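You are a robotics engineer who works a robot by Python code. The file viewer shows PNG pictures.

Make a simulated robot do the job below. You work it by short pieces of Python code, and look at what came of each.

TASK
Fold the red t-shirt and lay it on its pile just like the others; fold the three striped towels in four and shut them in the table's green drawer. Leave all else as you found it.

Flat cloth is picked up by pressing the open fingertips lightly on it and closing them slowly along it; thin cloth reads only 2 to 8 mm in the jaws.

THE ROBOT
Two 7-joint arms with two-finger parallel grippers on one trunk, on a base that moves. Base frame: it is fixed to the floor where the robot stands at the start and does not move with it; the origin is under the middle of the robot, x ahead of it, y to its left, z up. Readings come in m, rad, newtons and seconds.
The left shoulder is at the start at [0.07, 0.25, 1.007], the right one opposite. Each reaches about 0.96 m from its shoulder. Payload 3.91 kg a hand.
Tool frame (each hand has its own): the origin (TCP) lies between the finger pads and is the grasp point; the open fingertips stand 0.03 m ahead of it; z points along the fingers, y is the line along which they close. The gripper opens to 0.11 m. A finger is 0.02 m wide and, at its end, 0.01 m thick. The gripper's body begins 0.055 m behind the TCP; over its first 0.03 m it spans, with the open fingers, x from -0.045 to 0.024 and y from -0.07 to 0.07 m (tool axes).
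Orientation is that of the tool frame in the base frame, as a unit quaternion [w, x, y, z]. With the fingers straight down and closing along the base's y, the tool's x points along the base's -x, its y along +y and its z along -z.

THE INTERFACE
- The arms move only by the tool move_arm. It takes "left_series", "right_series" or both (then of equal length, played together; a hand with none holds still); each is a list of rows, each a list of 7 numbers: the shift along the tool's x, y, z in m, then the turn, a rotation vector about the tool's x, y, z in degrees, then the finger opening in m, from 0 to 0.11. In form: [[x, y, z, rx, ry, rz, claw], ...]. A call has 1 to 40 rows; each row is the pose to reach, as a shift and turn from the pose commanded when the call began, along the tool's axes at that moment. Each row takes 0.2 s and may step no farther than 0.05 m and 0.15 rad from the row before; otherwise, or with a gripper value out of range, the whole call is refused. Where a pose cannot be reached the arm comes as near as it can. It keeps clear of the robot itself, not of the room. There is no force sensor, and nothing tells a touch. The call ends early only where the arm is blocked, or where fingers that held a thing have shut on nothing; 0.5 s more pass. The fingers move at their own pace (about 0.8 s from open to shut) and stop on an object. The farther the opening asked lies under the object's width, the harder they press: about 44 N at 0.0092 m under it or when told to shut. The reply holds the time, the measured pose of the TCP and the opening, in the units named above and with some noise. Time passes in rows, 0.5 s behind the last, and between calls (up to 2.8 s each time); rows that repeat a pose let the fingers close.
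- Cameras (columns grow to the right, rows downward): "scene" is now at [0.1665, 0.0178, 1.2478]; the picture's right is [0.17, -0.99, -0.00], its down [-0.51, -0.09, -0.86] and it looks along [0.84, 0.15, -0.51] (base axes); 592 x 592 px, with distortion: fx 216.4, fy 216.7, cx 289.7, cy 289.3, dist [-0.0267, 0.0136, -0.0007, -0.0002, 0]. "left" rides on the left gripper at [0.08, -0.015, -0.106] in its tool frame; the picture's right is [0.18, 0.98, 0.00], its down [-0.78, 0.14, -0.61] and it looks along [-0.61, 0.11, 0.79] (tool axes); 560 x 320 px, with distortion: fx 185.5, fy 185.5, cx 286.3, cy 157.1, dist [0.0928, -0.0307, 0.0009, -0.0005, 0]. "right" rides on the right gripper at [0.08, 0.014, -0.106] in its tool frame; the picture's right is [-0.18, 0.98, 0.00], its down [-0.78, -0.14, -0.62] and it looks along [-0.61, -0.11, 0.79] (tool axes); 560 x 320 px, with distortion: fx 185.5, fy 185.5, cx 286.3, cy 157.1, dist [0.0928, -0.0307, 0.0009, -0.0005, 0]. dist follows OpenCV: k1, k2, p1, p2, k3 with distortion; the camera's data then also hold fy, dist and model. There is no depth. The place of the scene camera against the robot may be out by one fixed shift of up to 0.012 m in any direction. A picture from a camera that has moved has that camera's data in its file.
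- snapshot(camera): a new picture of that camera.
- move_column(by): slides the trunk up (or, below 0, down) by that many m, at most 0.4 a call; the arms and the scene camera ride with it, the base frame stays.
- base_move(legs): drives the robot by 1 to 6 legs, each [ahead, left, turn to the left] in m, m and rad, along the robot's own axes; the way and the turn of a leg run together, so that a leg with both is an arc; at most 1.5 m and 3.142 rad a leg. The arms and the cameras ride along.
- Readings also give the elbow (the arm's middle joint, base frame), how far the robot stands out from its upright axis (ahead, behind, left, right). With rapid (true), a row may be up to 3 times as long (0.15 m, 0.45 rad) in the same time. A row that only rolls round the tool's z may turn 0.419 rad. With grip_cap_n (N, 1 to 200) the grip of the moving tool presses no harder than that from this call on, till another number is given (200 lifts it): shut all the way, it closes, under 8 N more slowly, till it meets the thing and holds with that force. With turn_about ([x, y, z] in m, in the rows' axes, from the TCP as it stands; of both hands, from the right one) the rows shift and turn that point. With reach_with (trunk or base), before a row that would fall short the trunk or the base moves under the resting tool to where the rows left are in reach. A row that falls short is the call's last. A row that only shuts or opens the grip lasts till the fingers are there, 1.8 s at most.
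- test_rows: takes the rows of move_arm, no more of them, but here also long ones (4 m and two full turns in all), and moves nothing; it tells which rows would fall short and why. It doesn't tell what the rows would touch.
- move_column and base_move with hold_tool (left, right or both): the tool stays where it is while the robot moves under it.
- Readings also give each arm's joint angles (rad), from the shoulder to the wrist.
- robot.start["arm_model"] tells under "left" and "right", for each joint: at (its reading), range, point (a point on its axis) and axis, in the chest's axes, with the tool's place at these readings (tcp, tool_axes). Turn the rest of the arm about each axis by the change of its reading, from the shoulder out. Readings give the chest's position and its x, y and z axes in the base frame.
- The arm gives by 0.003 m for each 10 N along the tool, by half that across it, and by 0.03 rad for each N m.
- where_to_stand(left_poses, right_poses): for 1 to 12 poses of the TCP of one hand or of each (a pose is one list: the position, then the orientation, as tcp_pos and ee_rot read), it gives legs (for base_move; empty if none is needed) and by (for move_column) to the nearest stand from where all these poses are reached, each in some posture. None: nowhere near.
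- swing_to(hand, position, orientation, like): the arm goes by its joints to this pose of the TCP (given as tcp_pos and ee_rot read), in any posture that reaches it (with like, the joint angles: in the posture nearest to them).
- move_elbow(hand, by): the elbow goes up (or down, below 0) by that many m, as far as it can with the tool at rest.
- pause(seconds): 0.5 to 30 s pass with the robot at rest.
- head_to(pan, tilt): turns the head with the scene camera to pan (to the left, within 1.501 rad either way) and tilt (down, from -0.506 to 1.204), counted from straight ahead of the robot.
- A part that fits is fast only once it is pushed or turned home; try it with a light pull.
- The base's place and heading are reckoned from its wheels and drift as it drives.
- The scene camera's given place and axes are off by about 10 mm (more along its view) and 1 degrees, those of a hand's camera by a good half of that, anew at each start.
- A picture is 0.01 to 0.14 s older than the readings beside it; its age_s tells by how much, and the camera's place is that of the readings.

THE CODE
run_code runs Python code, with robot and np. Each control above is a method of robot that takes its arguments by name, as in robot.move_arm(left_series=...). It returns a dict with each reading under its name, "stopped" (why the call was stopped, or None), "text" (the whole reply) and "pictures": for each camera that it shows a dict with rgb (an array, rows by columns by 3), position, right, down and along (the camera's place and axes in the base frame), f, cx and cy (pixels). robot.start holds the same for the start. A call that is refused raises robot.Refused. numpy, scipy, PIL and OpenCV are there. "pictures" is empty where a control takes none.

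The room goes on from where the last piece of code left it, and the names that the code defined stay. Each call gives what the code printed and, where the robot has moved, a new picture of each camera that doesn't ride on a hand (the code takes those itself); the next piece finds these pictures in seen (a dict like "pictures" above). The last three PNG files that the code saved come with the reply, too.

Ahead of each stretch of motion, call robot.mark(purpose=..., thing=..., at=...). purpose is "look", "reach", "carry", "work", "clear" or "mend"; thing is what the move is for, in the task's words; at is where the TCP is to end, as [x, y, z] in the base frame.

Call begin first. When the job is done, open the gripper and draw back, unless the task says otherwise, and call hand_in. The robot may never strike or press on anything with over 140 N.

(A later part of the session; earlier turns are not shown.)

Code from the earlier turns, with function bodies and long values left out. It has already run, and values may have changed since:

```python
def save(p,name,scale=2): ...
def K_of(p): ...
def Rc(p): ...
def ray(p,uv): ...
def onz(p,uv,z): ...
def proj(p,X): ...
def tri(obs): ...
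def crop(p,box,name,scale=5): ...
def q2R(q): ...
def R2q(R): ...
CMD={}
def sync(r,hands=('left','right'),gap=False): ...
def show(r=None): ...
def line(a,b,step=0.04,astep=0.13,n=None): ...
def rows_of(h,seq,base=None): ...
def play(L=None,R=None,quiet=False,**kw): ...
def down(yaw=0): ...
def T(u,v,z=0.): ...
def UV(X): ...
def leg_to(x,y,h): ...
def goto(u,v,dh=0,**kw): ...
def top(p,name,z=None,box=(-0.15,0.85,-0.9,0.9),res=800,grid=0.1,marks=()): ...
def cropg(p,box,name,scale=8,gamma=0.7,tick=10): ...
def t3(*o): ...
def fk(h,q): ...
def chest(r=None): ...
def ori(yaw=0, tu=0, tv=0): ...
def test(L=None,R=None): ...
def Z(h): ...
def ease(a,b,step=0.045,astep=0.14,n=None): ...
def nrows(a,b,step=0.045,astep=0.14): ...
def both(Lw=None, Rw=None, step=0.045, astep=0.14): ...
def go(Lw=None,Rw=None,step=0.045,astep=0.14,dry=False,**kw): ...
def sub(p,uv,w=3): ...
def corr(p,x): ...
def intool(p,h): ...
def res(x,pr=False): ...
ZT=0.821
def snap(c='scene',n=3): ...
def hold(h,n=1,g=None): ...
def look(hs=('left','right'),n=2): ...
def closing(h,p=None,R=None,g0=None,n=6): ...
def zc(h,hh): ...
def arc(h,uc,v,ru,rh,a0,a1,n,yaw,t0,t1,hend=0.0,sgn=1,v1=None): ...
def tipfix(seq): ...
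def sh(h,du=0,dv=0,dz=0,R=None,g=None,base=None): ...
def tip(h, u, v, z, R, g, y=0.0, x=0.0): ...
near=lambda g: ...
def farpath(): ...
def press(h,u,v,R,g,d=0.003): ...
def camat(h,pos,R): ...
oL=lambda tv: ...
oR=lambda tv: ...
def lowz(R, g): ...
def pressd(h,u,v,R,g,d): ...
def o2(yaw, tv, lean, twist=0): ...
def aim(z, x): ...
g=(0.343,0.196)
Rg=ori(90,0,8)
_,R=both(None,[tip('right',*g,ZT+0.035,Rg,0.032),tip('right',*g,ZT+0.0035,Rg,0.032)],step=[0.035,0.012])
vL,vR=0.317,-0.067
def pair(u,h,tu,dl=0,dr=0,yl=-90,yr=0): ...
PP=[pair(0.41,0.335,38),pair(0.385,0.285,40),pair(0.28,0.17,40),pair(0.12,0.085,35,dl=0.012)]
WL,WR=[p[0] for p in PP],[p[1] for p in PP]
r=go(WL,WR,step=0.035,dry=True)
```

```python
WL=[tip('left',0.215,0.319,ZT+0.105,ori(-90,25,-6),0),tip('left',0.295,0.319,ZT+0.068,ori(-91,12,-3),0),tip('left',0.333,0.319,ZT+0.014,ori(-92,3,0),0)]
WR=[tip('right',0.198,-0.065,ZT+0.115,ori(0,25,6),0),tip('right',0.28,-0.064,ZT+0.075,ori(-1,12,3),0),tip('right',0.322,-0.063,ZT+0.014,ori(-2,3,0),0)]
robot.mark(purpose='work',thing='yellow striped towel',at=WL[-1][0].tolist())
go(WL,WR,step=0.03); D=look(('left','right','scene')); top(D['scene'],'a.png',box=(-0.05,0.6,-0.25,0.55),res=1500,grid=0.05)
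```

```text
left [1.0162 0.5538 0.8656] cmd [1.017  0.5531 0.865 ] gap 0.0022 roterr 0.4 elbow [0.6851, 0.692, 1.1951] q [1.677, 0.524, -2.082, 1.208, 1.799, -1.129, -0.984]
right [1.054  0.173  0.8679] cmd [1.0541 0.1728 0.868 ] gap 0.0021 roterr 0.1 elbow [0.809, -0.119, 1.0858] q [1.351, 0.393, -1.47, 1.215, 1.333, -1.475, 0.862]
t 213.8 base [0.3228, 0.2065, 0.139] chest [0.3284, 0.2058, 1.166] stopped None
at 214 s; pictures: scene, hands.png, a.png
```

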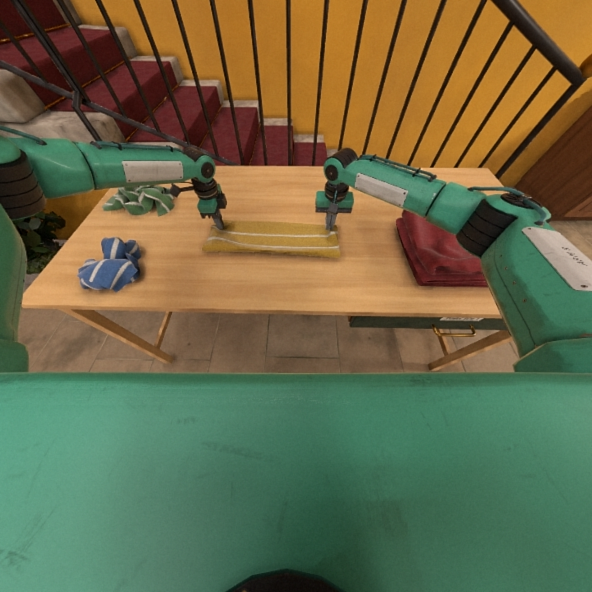

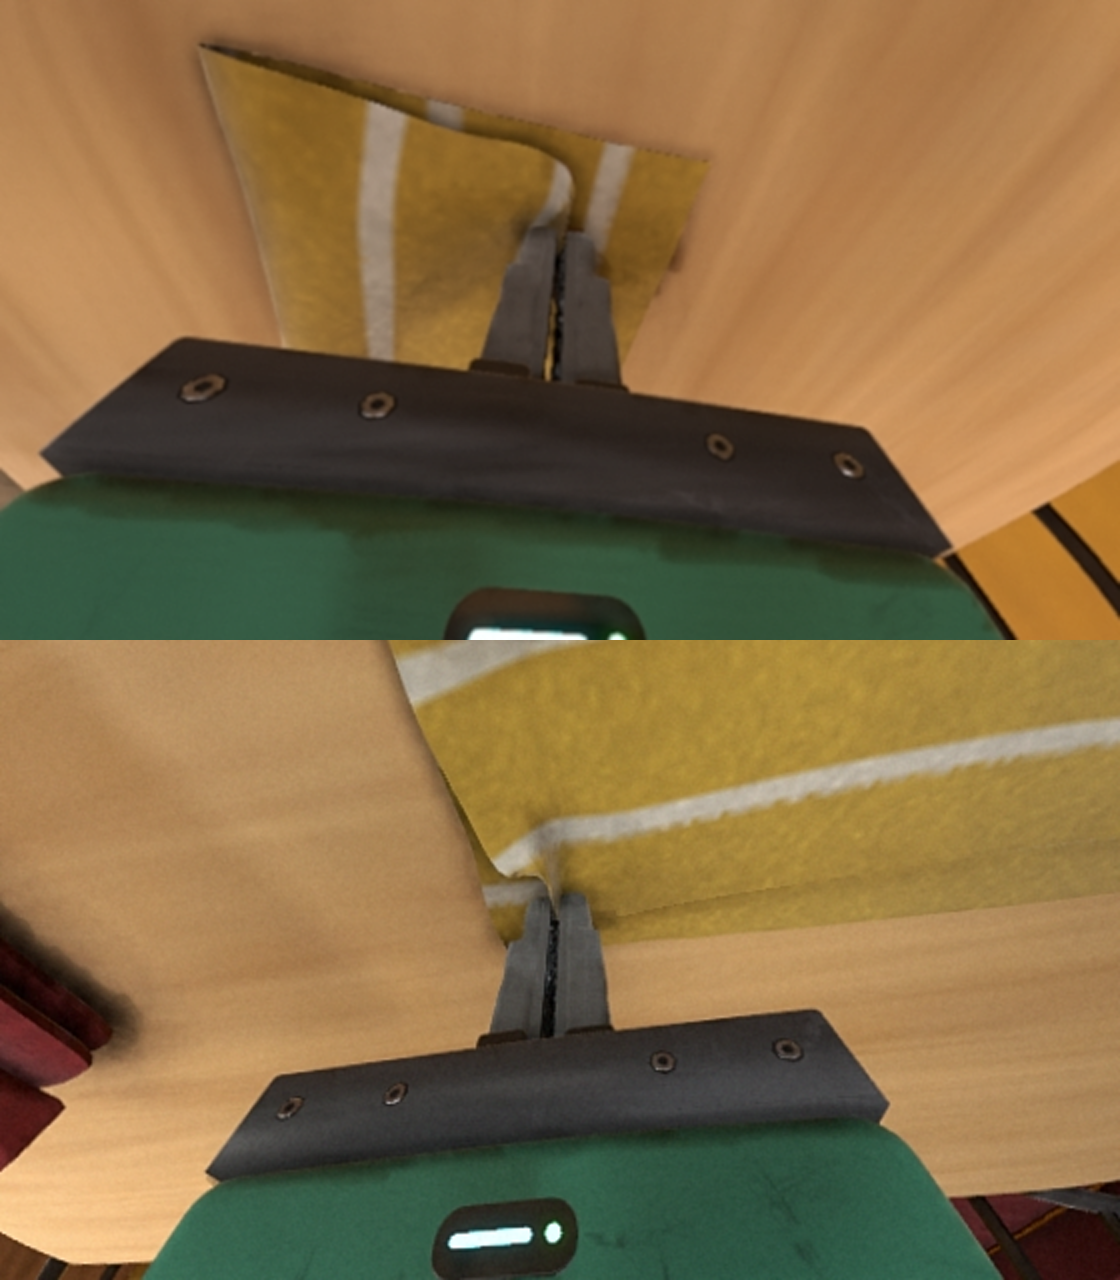

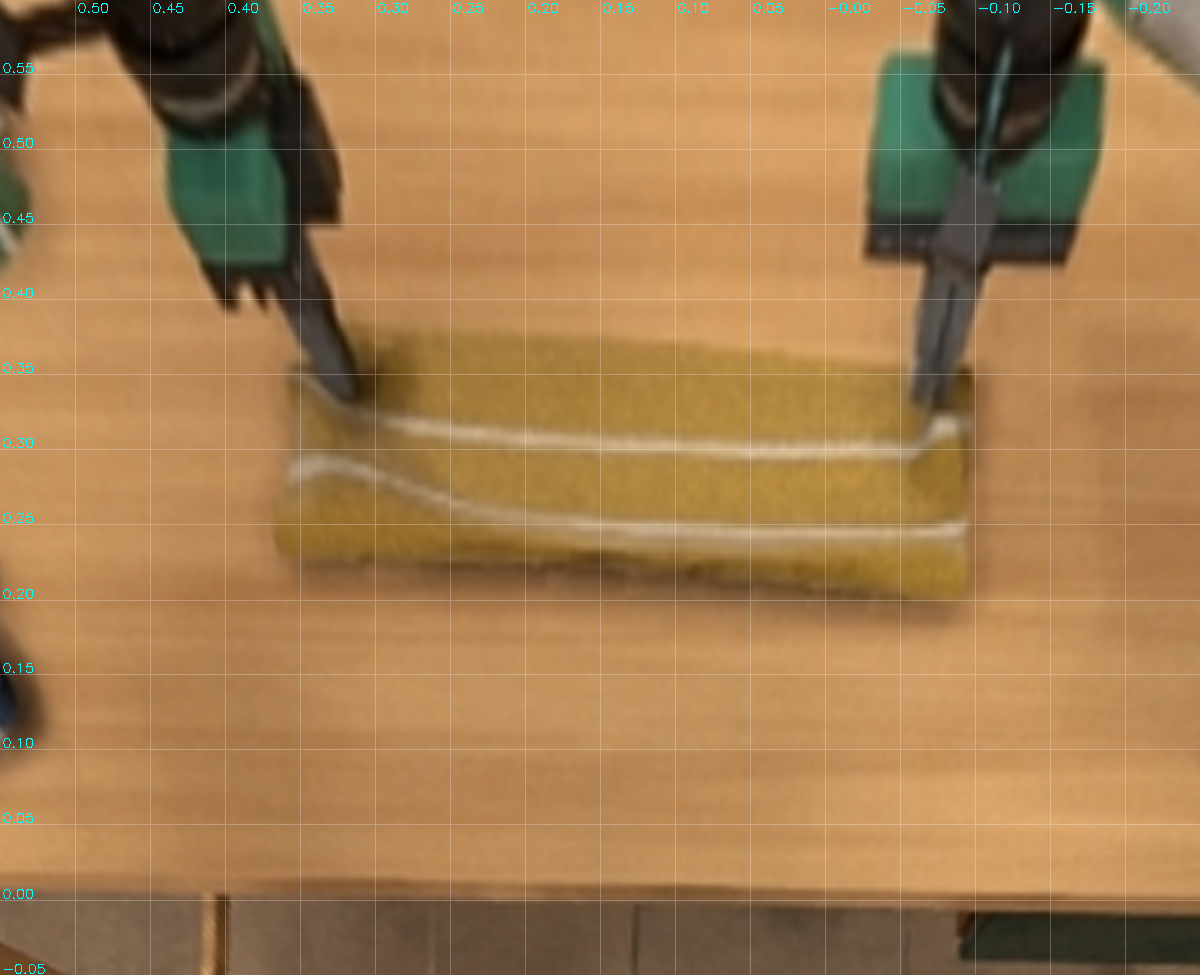

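```python
l1=tip('left',0.350,0.321,ZT+0.010,ori(-92,0,0),0); r1=tip('right',0.341,-0.066,ZT+0.009,ori(-2,0,0),0)
L=[sh('left',0.009,0.001,-0.002),l1,sh('left',0.006,0,0,g=0.016,base=l1),sh('left',0.012,0,0,g=0.03,base=l1),sh('left',0.014,0,0.012,g=0.034,base=l1),sh('left',0.014,0.005,0.045,g=0.035,base=l1),sh('left',0.005,0.01,0.085,g=0.035,base=l1)]
R=[sh('right',0.01,-0.001,-0.002),r1,sh('right',0,-0.006,0,g=0.016,base=r1),sh('right',0,-0.012,0,g=0.03,base=r1),sh('right',0,-0.014,0.012,g=0.034,base=r1),sh('right',-0.003,-0.014,0.045,g=0.035,base=r1),sh('right',-0.015,-0.014,0.085,g=0.035,base=r1)]
robot.mark(purpose='clear',thing='yellow striped towel',at=L[-1][0].tolist())
play(L,R); D=look(('left','right','scene')); top(D['scene'],'a.png',box=(-0.05,0.6,-0.25,0.55),res=1500,grid=0.05)
```

```text
left [1.0366 0.5692 0.9478] cmd [1.0389 0.568  0.946 ] gap 0.0352 roterr 0.2 elbow [0.6882, 0.6829, 1.223] q [1.754, 0.499, -2.023, 1.082, 1.89, -1.328, -1.105]
right [1.0602 0.1569 0.9492] cmd [1.0618 0.1566 0.948 ] gap 0.0335 roterr 0.3 elbow [0.8129, -0.1242, 1.1251] q [1.454, 0.41, -1.421, 1.203, 1.428, -1.627, 0.824]
t 216.3 base [0.3228, 0.2065, 0.139] chest [0.3287, 0.2056, 1.1657] stopped None
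at 216 s; pictures: scene, hands.png, a.png
```

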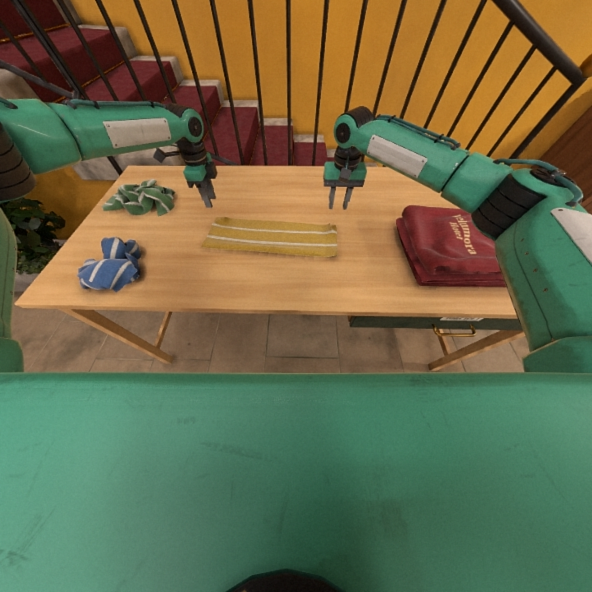

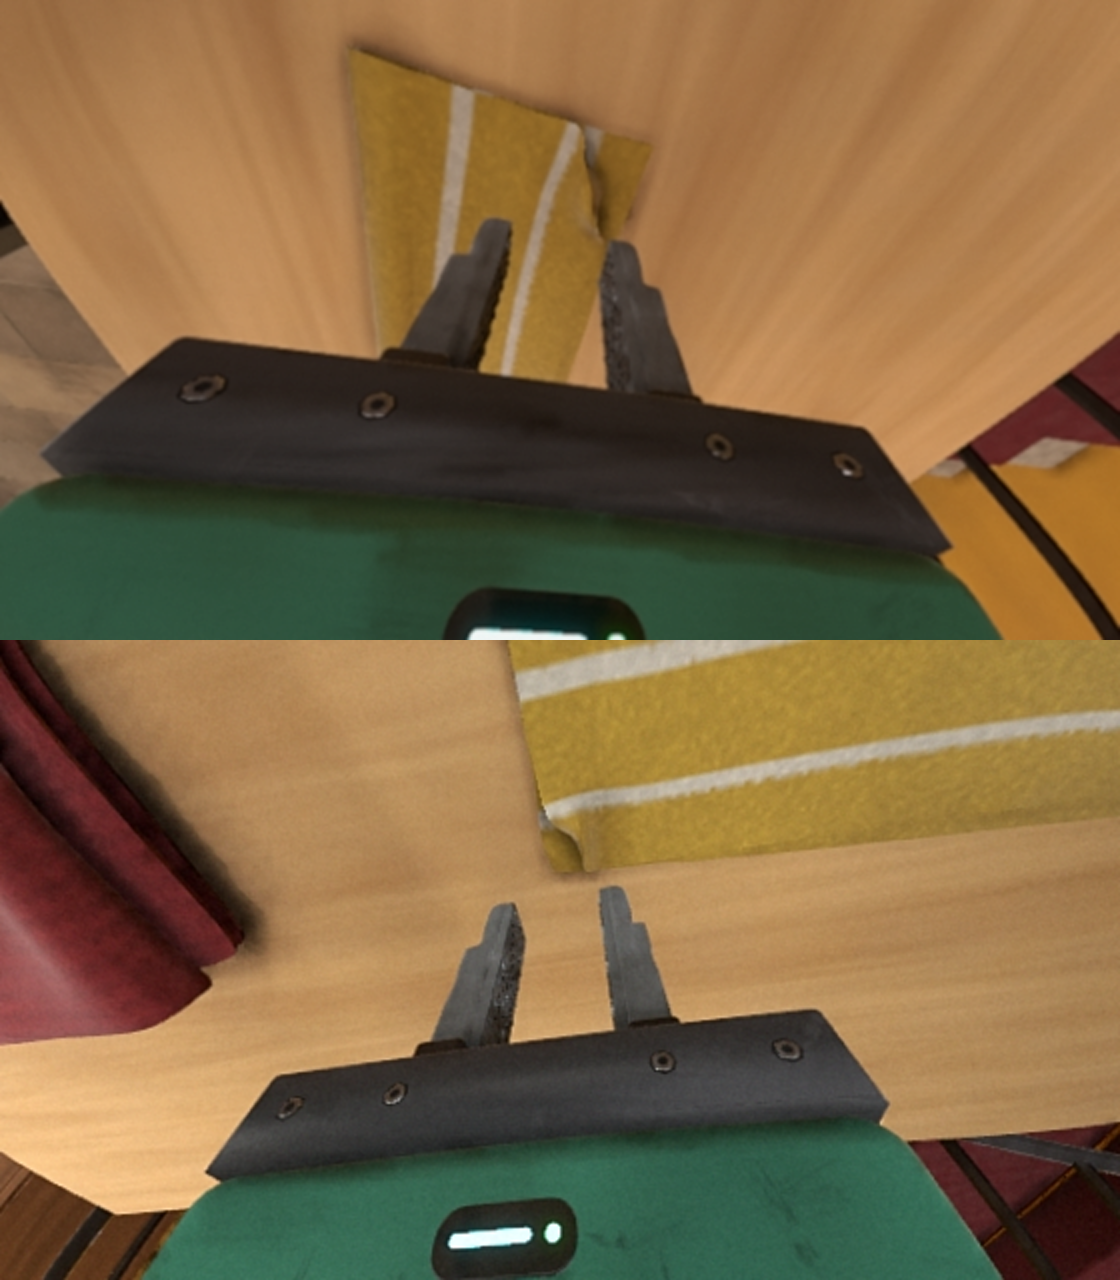

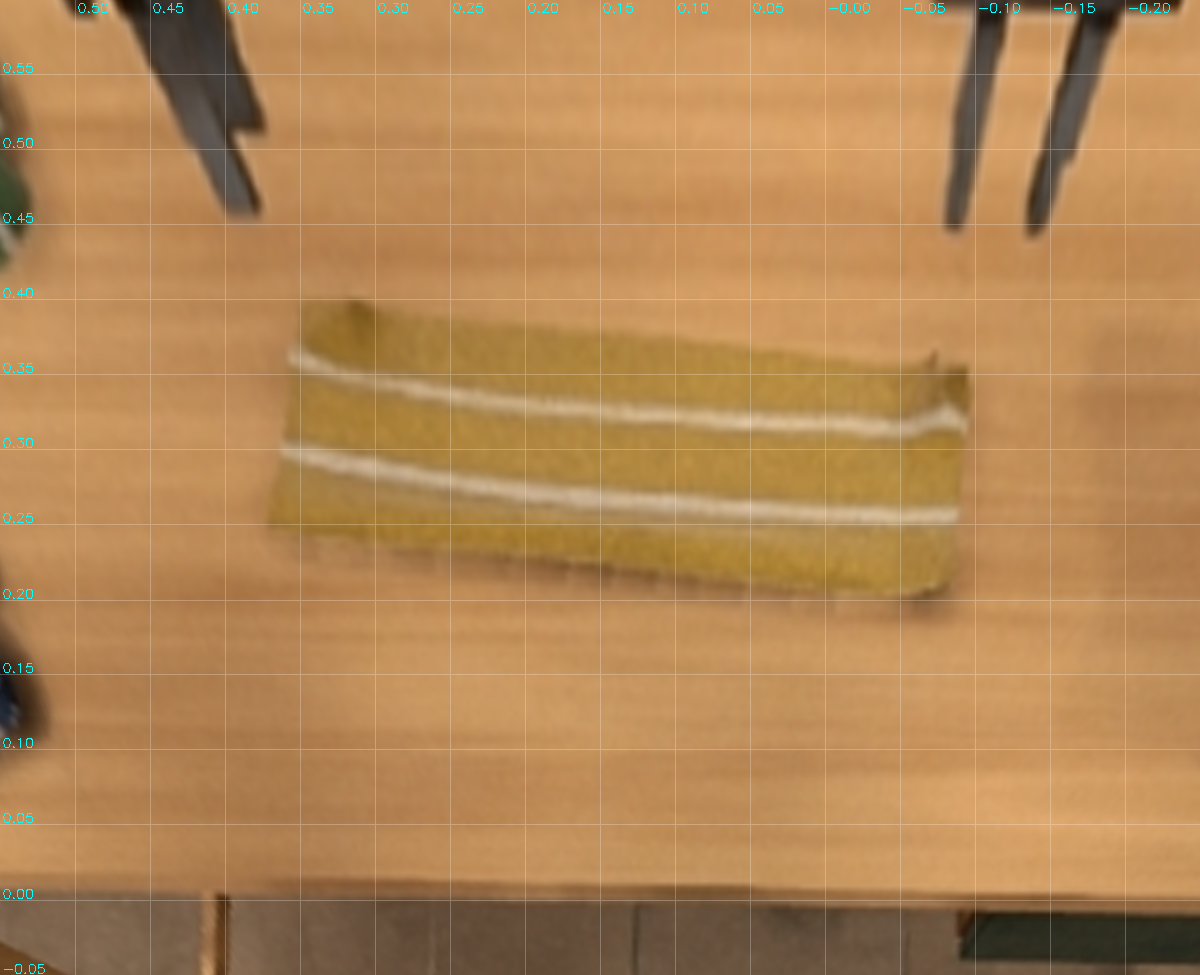

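```python
WL=[tip('left',0.29,-0.078,ZT+0.05,ori(-6,0,4),0.03)]
WR=[tip('right',0.08,-0.36,ZT+0.17,ori(0,5,0),0.06)]
r=go(WL,WR,dry=True)
if 'every' in r['text']:
    robot.mark(purpose='reach',thing='yellow striped towel',at=T(0.29,-0.078,0.85).tolist())
    go(WL,WR); D=look(('left','right','scene')); top(D['left'],'a.png',z=ZT+0.003,box=(0.17,0.42,-0.2,0.1),res=3000,grid=0.02)
```

```text
every row is in reach
left [1.0244 0.1521 0.902 ] cmd [1.0261 0.152  0.9009] gap 0.0322 roterr 0.2 elbow [0.7511, 0.38, 1.1791] q [1.632, -0.295, -2.042, 0.681, 1.951, -1.368, 0.803]
right [ 0.8476 -0.1525  1.025 ] cmd [ 0.8503 -0.1524  1.0239] gap 0.0595 roterr 0.1 elbow [0.565, -0.409, 1.1608] q [1.466, 1.395, -1.307, 2.093, 1.574, -1.653, 0.702]
t 219.6 base [0.3227, 0.2064, 0.139] chest [0.3277, 0.2025, 1.165] stopped None
at 220 s; pictures: scene, hands.png, a.png
```

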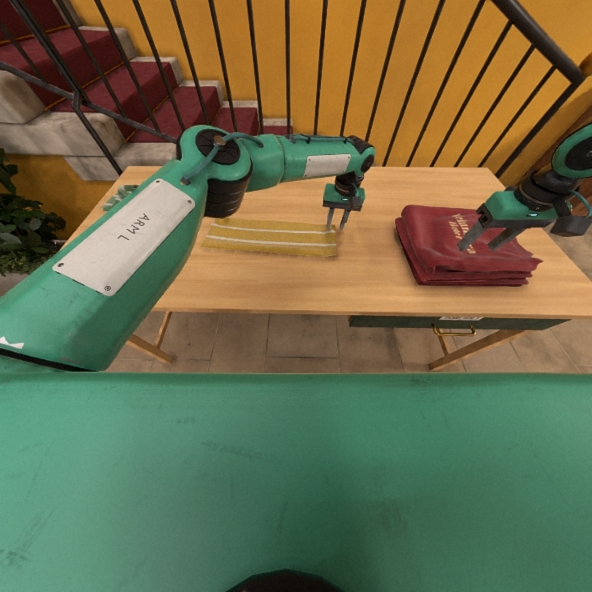

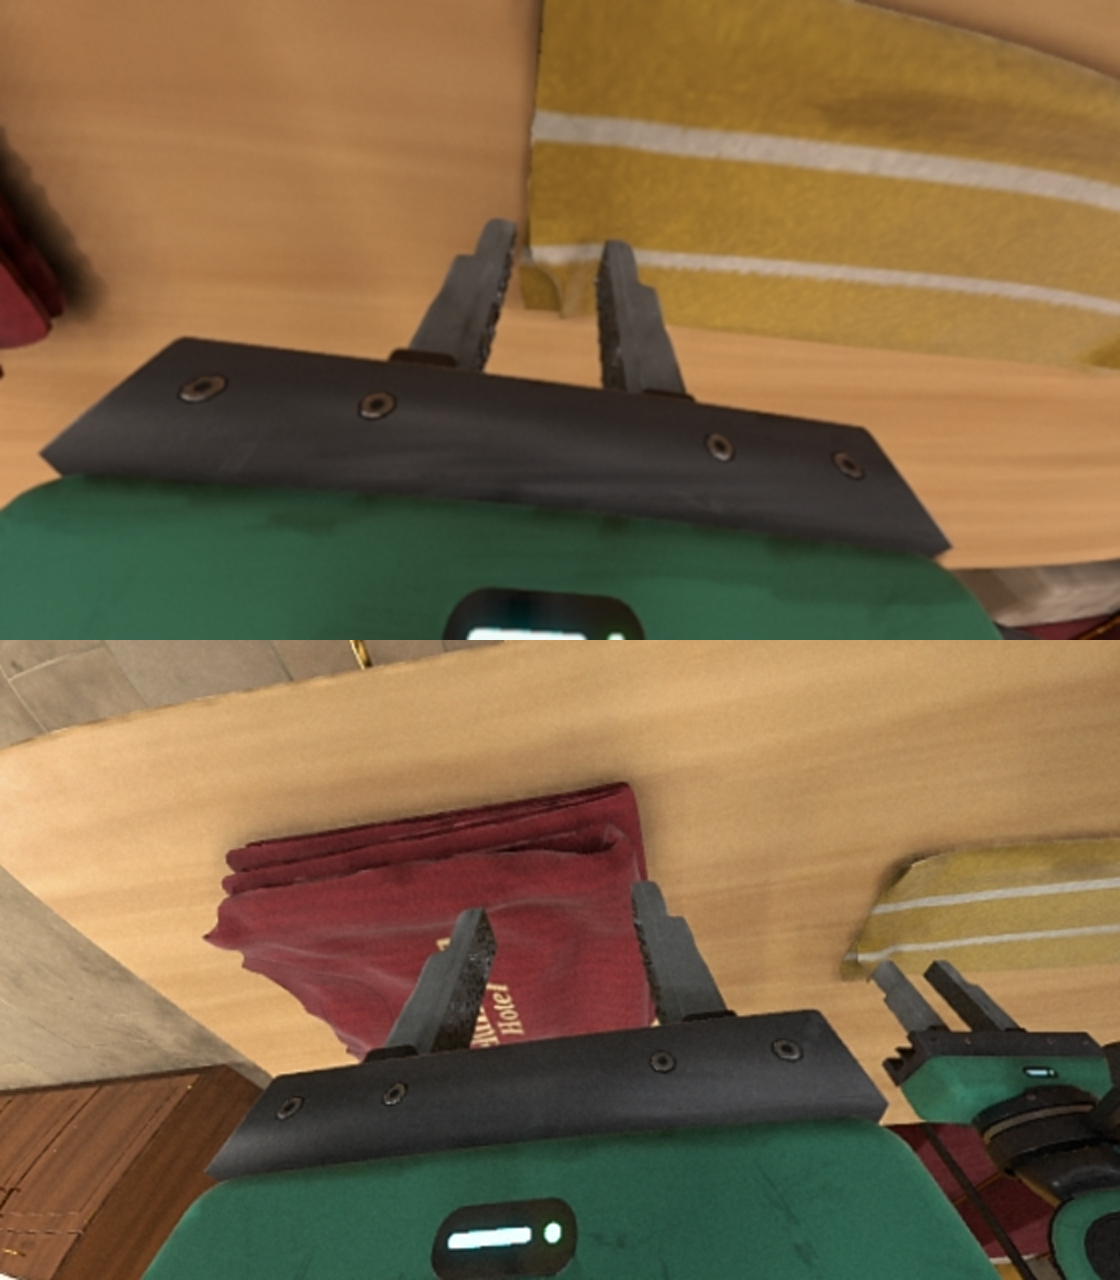

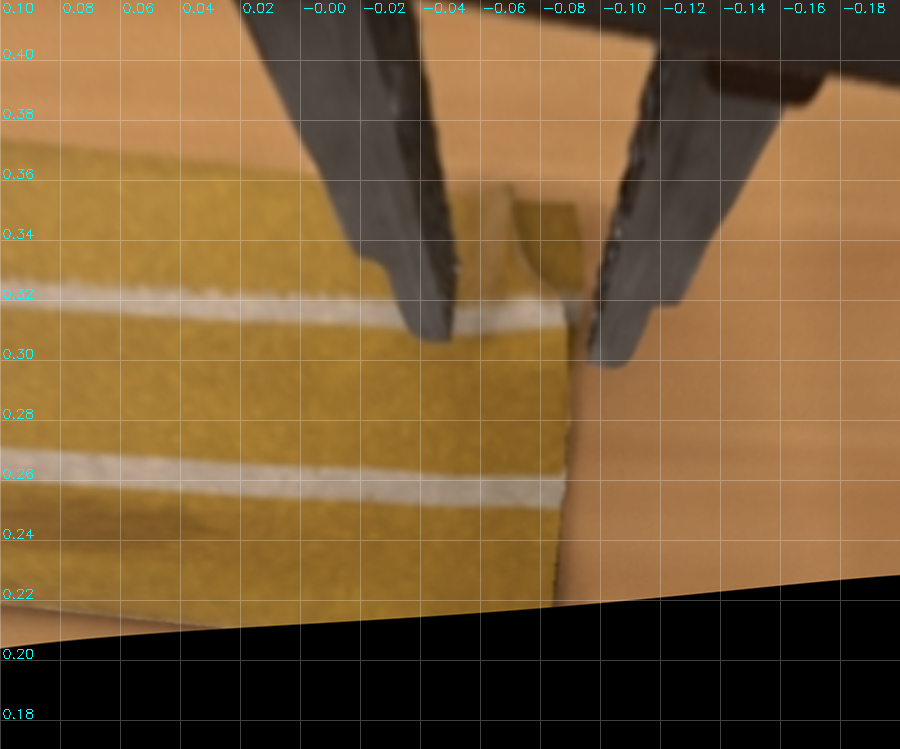

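```python
def sweep(h,du,dv,g0,n=5,dz=-0.001,base=None):
    S=[sh(h,du*k,dv*k,dz*k,g=g0*(1-k),base=base) for k in np.linspace(0,1,n+1)[1:]]; return S+[S[-1]]
g=(0.286,-0.081); Rg=ori(-6,0,4)
L,_=both([tip('left',*g,ZT+0.018,Rg,0.032),pressd('left',*g,Rg,0.032,0.003)],None,step=[0.035,0.012])
r=play(L,quiet=True); print(r['left_tcp_pos'],CMD['left'][0])
robot.mark(purpose='work',thing='yellow striped towel',at=T(0.33,0.34,0.86).tolist())
r=play(sweep('left',0.0013,0.013,0.032),quiet=True); print(r['left_finger_gap'])
if r['left_finger_gap']>0.0008:
    go([tip('left',0.289,-0.045,ZT+0.075,ori(-6,0,-3),0)],None,step=0.03)
D=look(('left','right','scene'))
```

```text
[1.0207, 0.1486, 0.8522] [1.0225 0.1485 0.8488]
0.0064
left [1.0195 0.1901 0.9267] cmd [1.0205 0.1882 0.926 ] gap 0.0029 roterr 0.2 elbow [0.7569, 0.456, 1.206] q [1.696, -0.103, -1.977, 0.937, 1.957, -1.269, 0.848]
right [ 0.8477 -0.1528  1.0256] cmd [ 0.8503 -0.1524  1.0239] gap 0.0595 roterr 0.1 elbow [0.5648, -0.409, 1.1599] q [1.468, 1.396, -1.306, 2.091, 1.576, -1.655, 0.7]
t 223.6 base [0.3228, 0.2065, 0.141] chest [0.3276, 0.2027, 1.1638] stopped None
at 224 s; pictures: scene, hands.png
```

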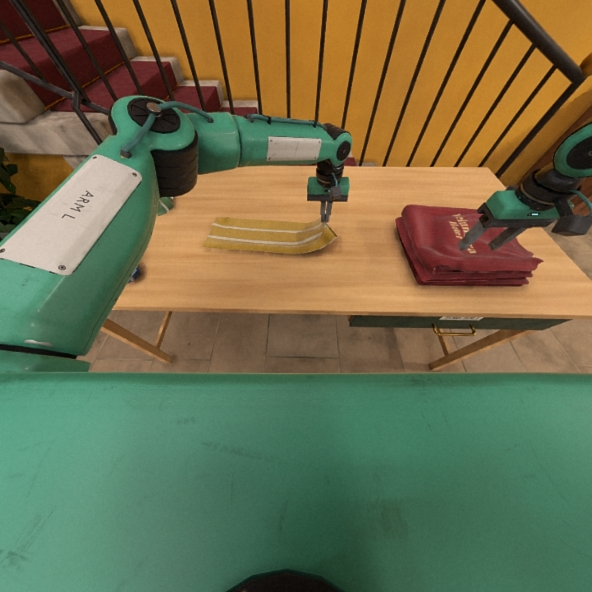

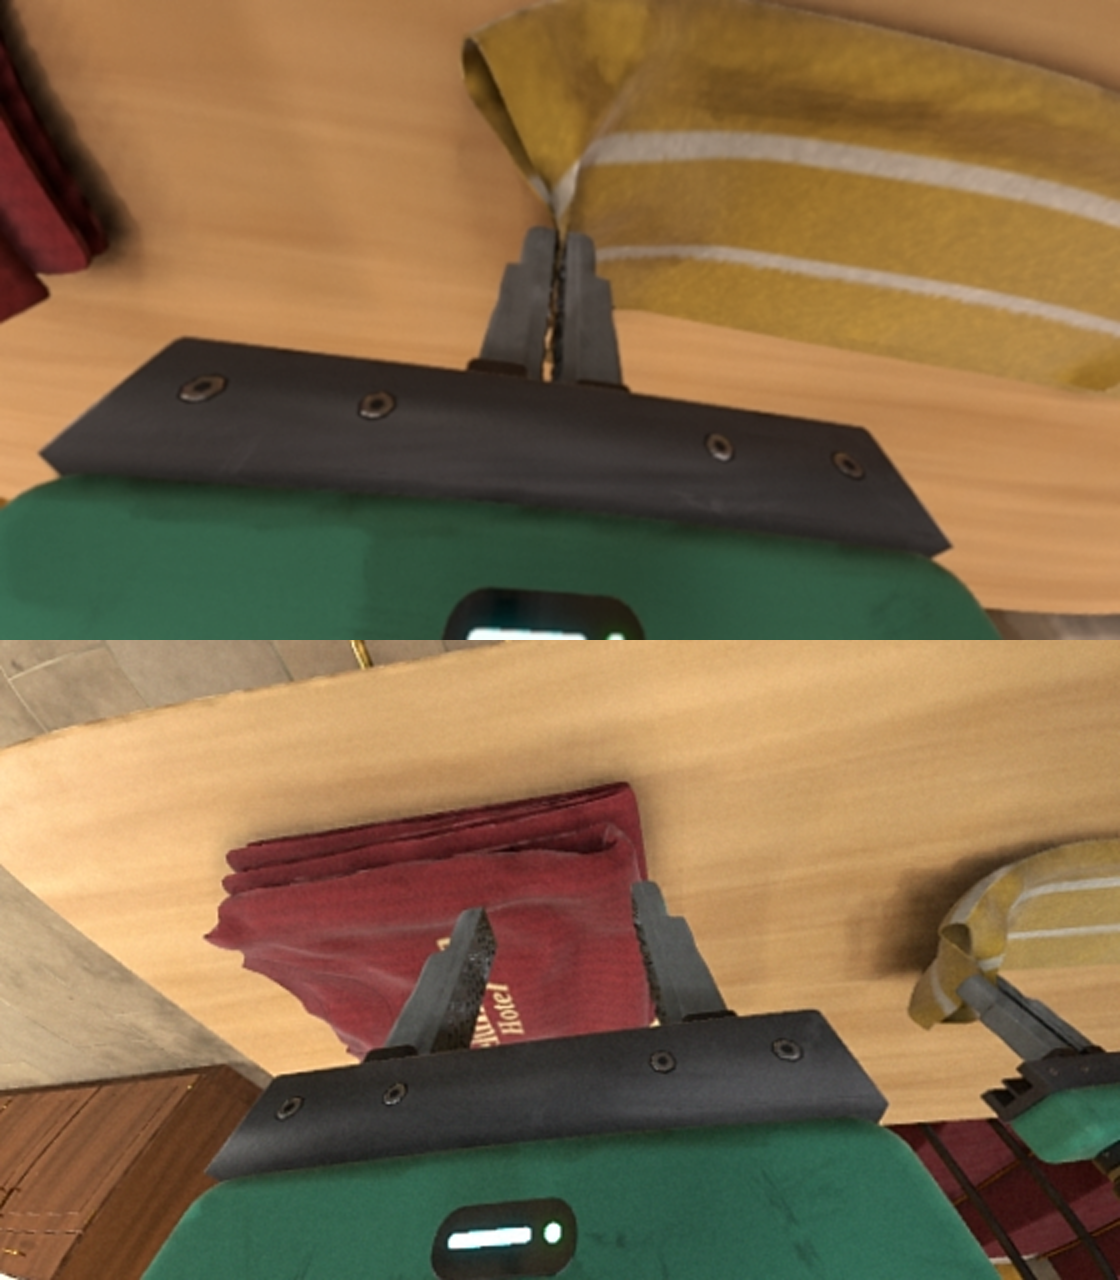

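```python
show()
import inspect
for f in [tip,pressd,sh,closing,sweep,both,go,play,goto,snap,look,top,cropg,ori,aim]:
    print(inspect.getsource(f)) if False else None
P=look(['scene','left','right'],3)
print(P.keys())
```

```text
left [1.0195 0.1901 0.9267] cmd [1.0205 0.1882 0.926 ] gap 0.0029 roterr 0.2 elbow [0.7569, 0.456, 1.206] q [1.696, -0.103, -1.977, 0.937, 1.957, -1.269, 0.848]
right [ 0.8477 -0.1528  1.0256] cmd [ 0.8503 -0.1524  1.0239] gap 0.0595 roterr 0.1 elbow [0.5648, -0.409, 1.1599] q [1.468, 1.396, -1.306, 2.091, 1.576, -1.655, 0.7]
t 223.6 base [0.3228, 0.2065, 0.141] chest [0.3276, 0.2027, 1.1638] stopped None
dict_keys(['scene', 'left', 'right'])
at 224 s; pictures: hands.png
```

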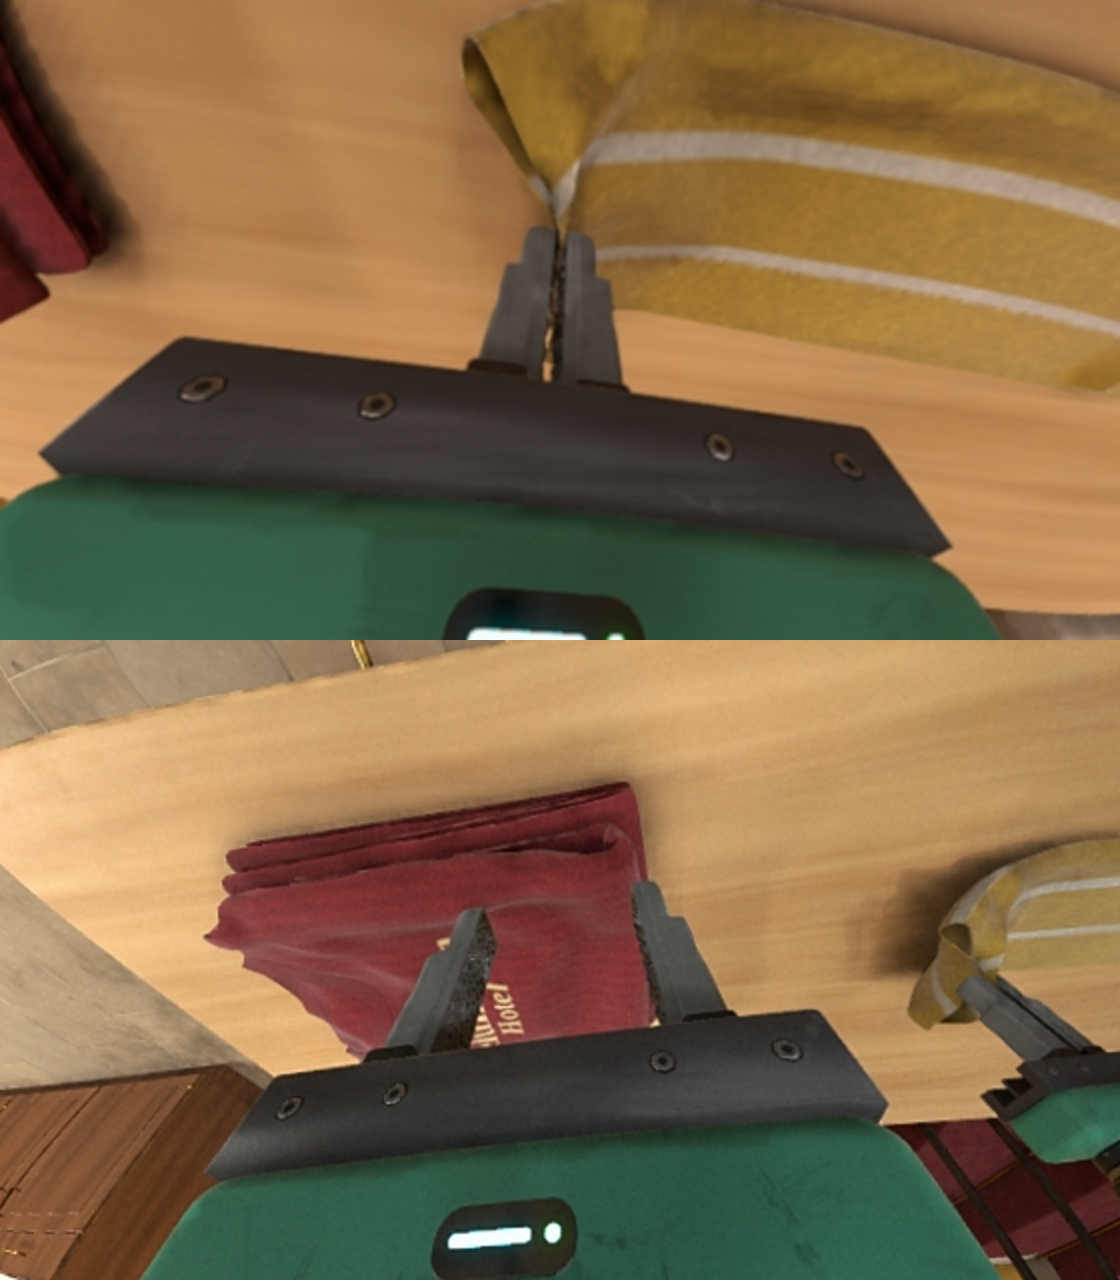

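```python
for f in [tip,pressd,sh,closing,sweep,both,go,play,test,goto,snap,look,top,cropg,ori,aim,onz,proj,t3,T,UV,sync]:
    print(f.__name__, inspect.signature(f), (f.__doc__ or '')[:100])
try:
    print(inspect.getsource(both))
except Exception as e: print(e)
top(P['scene'],'top.png',box=(-0.1,0.8,-0.8,0.9))
cropg(P['scene'],(100,100,500,420),'c.png',2.5,1.0)
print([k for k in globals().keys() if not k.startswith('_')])
```

```text
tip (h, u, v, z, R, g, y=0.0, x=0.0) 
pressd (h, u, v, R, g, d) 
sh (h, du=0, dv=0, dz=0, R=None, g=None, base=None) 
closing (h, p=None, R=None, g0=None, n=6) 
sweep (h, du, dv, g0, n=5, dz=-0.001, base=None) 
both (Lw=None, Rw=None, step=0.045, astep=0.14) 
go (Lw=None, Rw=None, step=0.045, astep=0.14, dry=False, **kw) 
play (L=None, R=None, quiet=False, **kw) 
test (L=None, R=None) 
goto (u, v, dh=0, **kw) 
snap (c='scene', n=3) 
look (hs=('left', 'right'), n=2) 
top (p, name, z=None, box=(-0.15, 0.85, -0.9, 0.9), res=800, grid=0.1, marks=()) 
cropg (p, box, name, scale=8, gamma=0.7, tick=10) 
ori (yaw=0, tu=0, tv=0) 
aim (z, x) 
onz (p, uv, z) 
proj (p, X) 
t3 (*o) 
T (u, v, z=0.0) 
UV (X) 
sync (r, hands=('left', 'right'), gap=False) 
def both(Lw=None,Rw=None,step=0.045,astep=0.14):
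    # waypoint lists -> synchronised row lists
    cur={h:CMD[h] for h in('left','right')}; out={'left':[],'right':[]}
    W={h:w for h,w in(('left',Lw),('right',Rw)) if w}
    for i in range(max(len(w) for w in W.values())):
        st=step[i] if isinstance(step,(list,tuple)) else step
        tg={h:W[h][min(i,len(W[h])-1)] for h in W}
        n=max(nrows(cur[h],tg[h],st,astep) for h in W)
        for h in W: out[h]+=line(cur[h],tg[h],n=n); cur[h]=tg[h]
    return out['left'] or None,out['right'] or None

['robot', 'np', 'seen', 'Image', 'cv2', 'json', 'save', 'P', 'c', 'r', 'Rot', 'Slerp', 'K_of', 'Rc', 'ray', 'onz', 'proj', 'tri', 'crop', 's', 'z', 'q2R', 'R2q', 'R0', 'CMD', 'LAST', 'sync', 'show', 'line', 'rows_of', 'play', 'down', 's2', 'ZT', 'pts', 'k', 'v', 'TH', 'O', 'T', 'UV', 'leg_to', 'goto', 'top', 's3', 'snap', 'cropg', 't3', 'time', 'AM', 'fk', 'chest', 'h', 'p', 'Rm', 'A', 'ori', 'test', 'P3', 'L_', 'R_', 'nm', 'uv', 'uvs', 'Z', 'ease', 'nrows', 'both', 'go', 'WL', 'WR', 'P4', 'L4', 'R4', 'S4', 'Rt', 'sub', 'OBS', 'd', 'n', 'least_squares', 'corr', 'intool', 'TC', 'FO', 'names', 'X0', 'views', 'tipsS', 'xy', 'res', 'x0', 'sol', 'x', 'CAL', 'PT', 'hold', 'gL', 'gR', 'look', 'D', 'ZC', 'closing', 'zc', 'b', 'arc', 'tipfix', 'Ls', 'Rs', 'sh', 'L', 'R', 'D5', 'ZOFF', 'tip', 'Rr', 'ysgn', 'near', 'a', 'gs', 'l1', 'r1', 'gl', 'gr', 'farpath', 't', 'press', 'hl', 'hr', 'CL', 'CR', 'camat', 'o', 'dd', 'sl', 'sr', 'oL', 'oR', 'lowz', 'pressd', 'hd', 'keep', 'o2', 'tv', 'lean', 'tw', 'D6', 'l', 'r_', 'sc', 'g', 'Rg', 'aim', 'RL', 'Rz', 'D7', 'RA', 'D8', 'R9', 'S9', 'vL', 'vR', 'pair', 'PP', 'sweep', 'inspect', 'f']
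at 224 s; pictures: top.png, c.png
```

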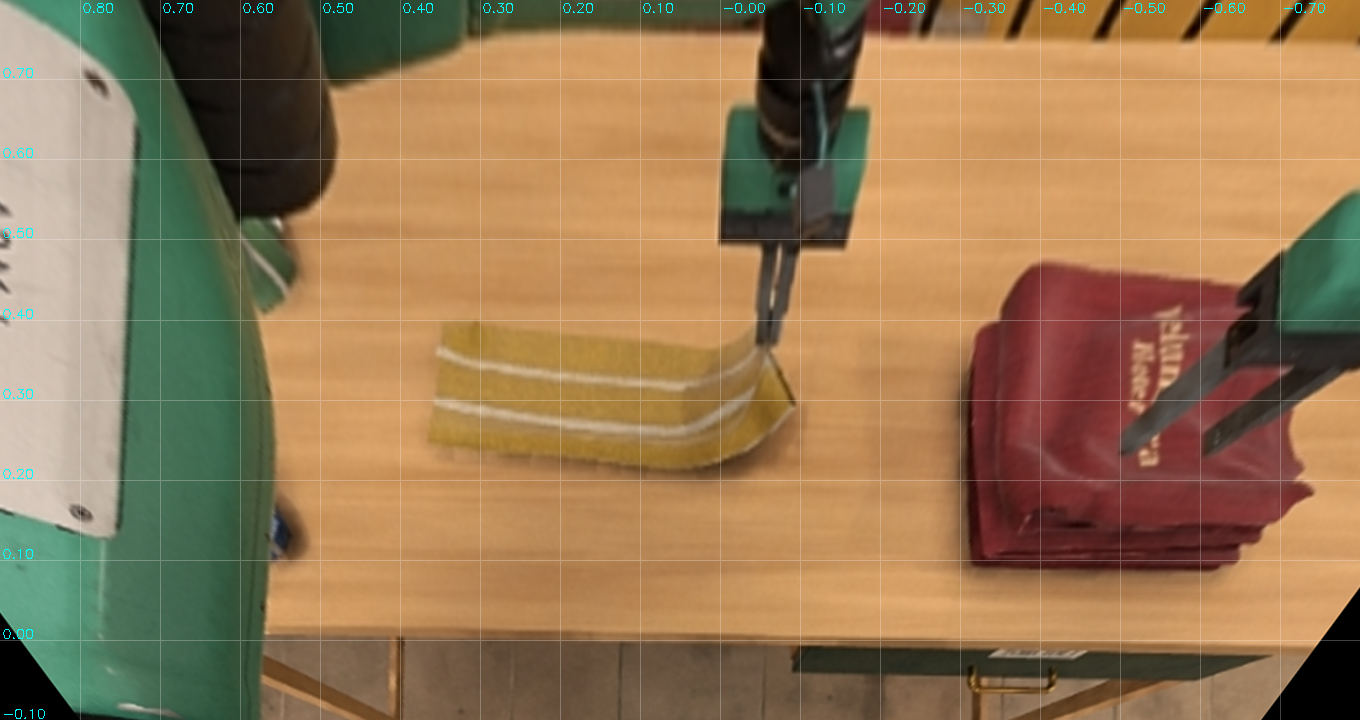

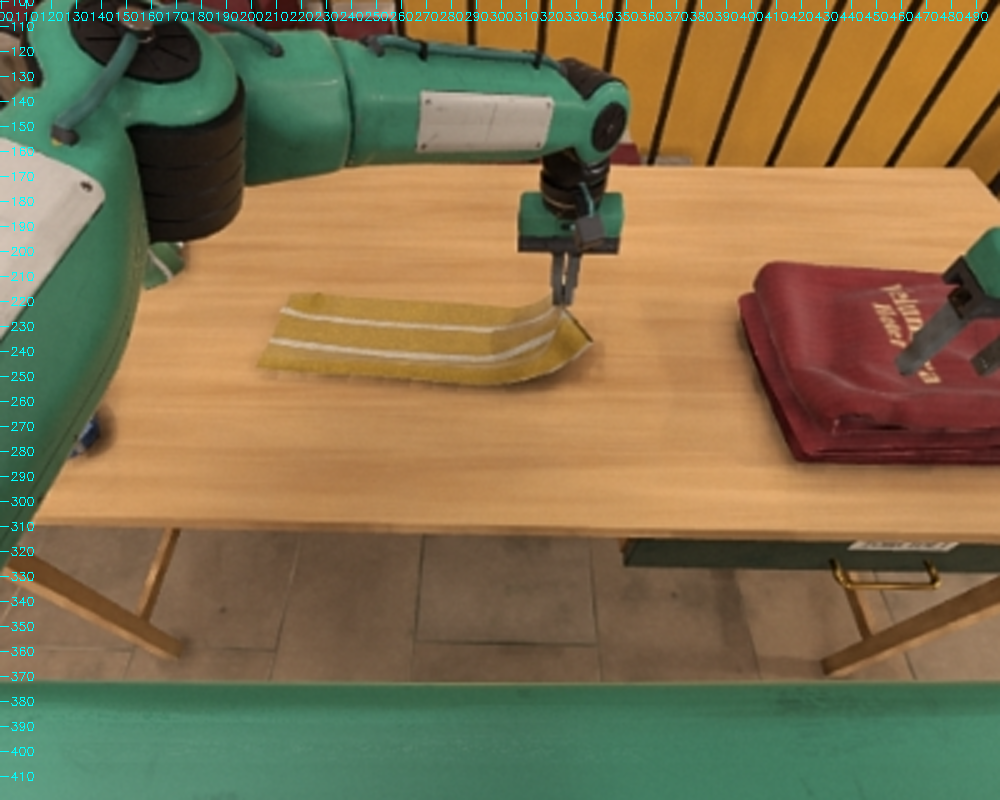

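```python
def uof(v): return 0.287+(v+0.064)*0.105
path=[(0.0,0.125,-10),(0.06,0.155,-18),(0.13,0.166,-28),(0.20,0.148,-38),(0.255,0.108,-46),(0.30,0.06,-50)]
WL=[tip('left',uof(v),v,ZT+h,ori(-6,0,tv),0.0) for v,h,tv in path]
r=go(WL,None,step=0.035,dry=True); print(r['text'][:300])
```

```text
every row is in reach
every row is in reach
at 224 s; pictures: scene
```

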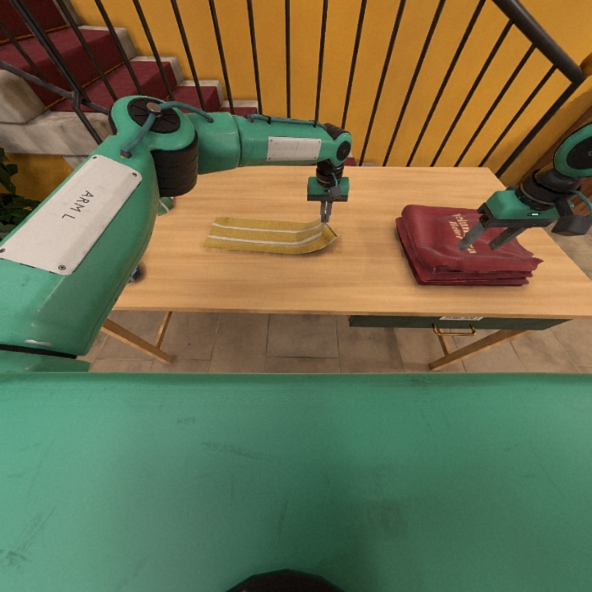

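```python
robot.mark(purpose='work',thing='yellow striped towel',at=[float(x) for x in WL[-1][0]])
r=go(WL,None,step=0.035)
P=look(['scene','left','right'],3)
top(P['scene'],'top.png',box=(0.1,0.6,-0.2,0.6),res=1500,grid=0.05)
```

```text
left [1.0095 0.5578 0.9012] cmd [1.0104 0.5563 0.9003] gap 0.0029 roterr 0.4 elbow [0.6271, 0.752, 1.0981] q [1.36, 0.731, -1.559, 1.052, 2.389, -1.199, -0.056]
right [ 0.8476 -0.1523  1.0257] cmd [ 0.8503 -0.1524  1.0239] gap 0.0595 roterr 0.1 elbow [0.5649, -0.409, 1.159] q [1.47, 1.398, -1.304, 2.087, 1.578, -1.656, 0.695]
t 227.8 base [0.3228, 0.2065, 0.139] chest [0.3272, 0.2045, 1.1625] stopped None
at 228 s; pictures: scene, hands.png, top.png
```

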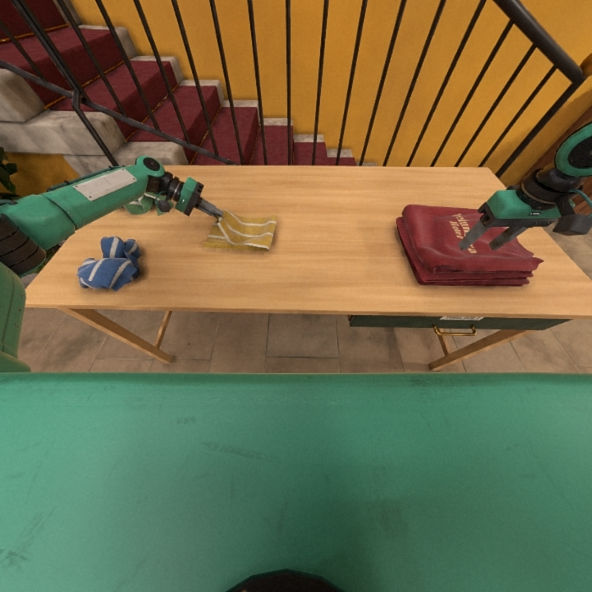

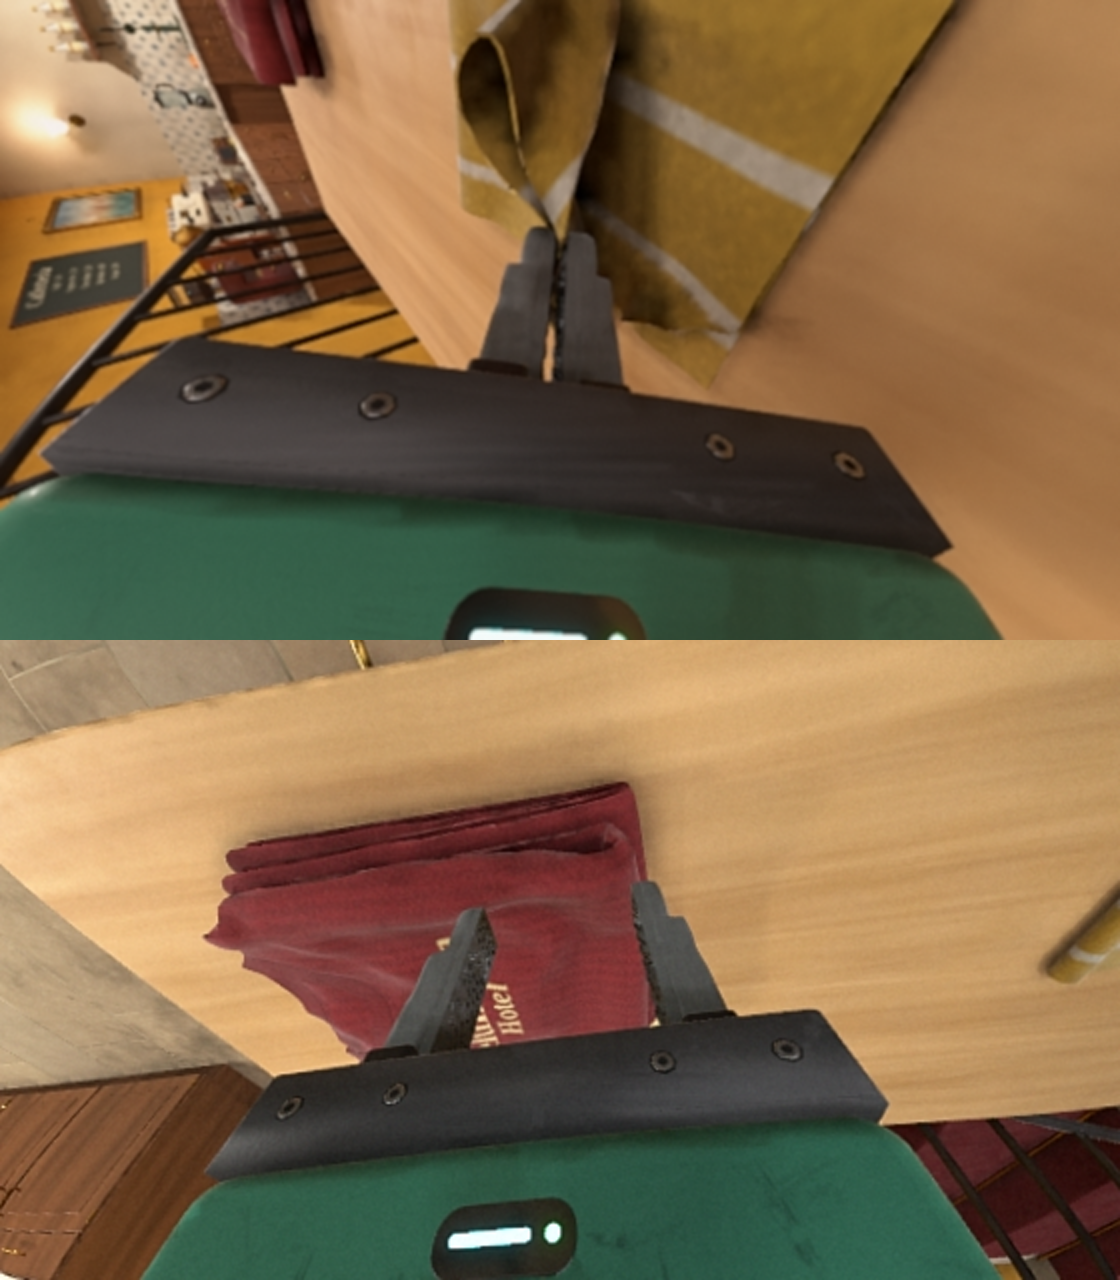

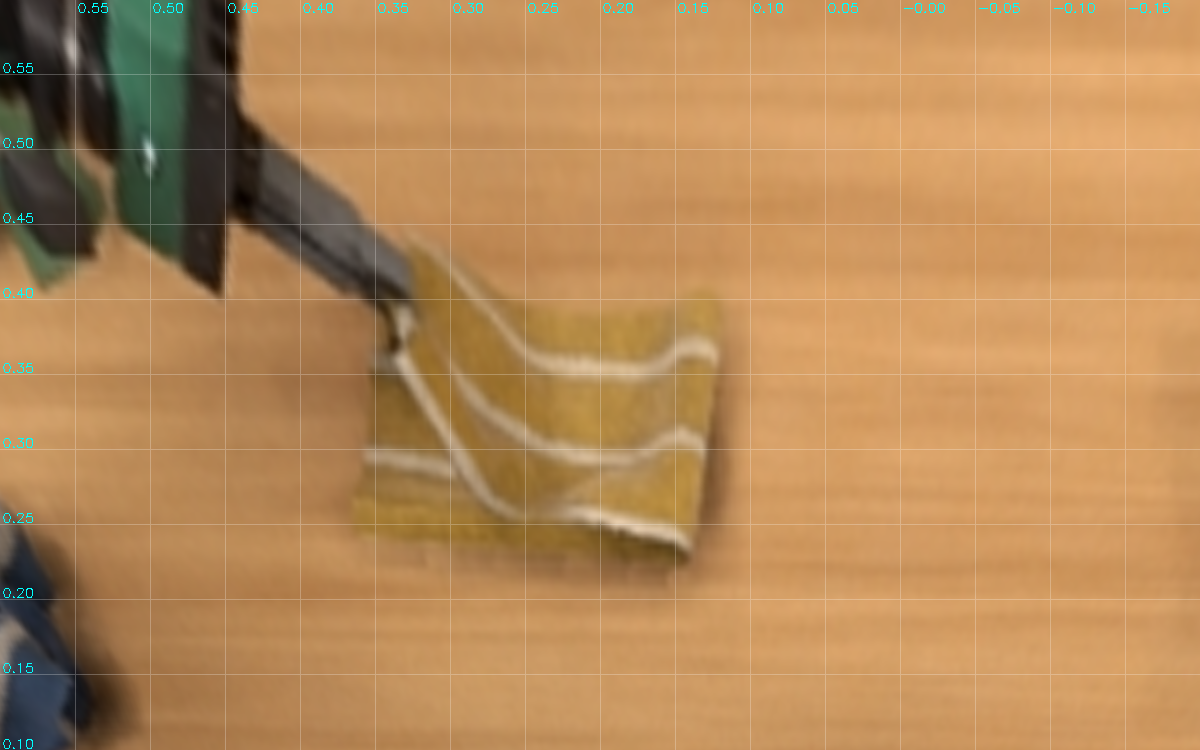

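```python
WL=[tip('left',0.327,0.323,ZT+0.033,ori(-6,0,-50),0.0),tip('left',0.329,0.340,ZT+0.016,ori(-6,0,-48),0.0)]
robot.mark(purpose='work',thing='yellow striped towel',at=[float(x) for x in WL[-1][0]])
r=go(WL,None,step=0.02)
P=look(['scene','left'],3)
top(P['scene'],'top.png',box=(0.1,0.6,-0.2,0.6),res=1500,grid=0.05)
```

```text
left [1.0079 0.5973 0.8578] cmd [1.0092 0.5958 0.8571] gap 0.0029 roterr 0.3 elbow [0.6288, 0.746, 1.0821] q [1.302, 0.71, -1.562, 0.915, 2.388, -1.248, -0.173]
right [ 0.8475 -0.152   1.0254] cmd [ 0.8503 -0.1524  1.0239] gap 0.0595 roterr 0.1 elbow [0.5639, -0.41, 1.1619] q [1.463, 1.4, -1.309, 2.089, 1.573, -1.648, 0.695]
t 229.2 base [0.3228, 0.2065, 0.139] chest [0.3269, 0.2047, 1.1662] stopped None
at 229 s; pictures: scene, hands.png, top.png
```

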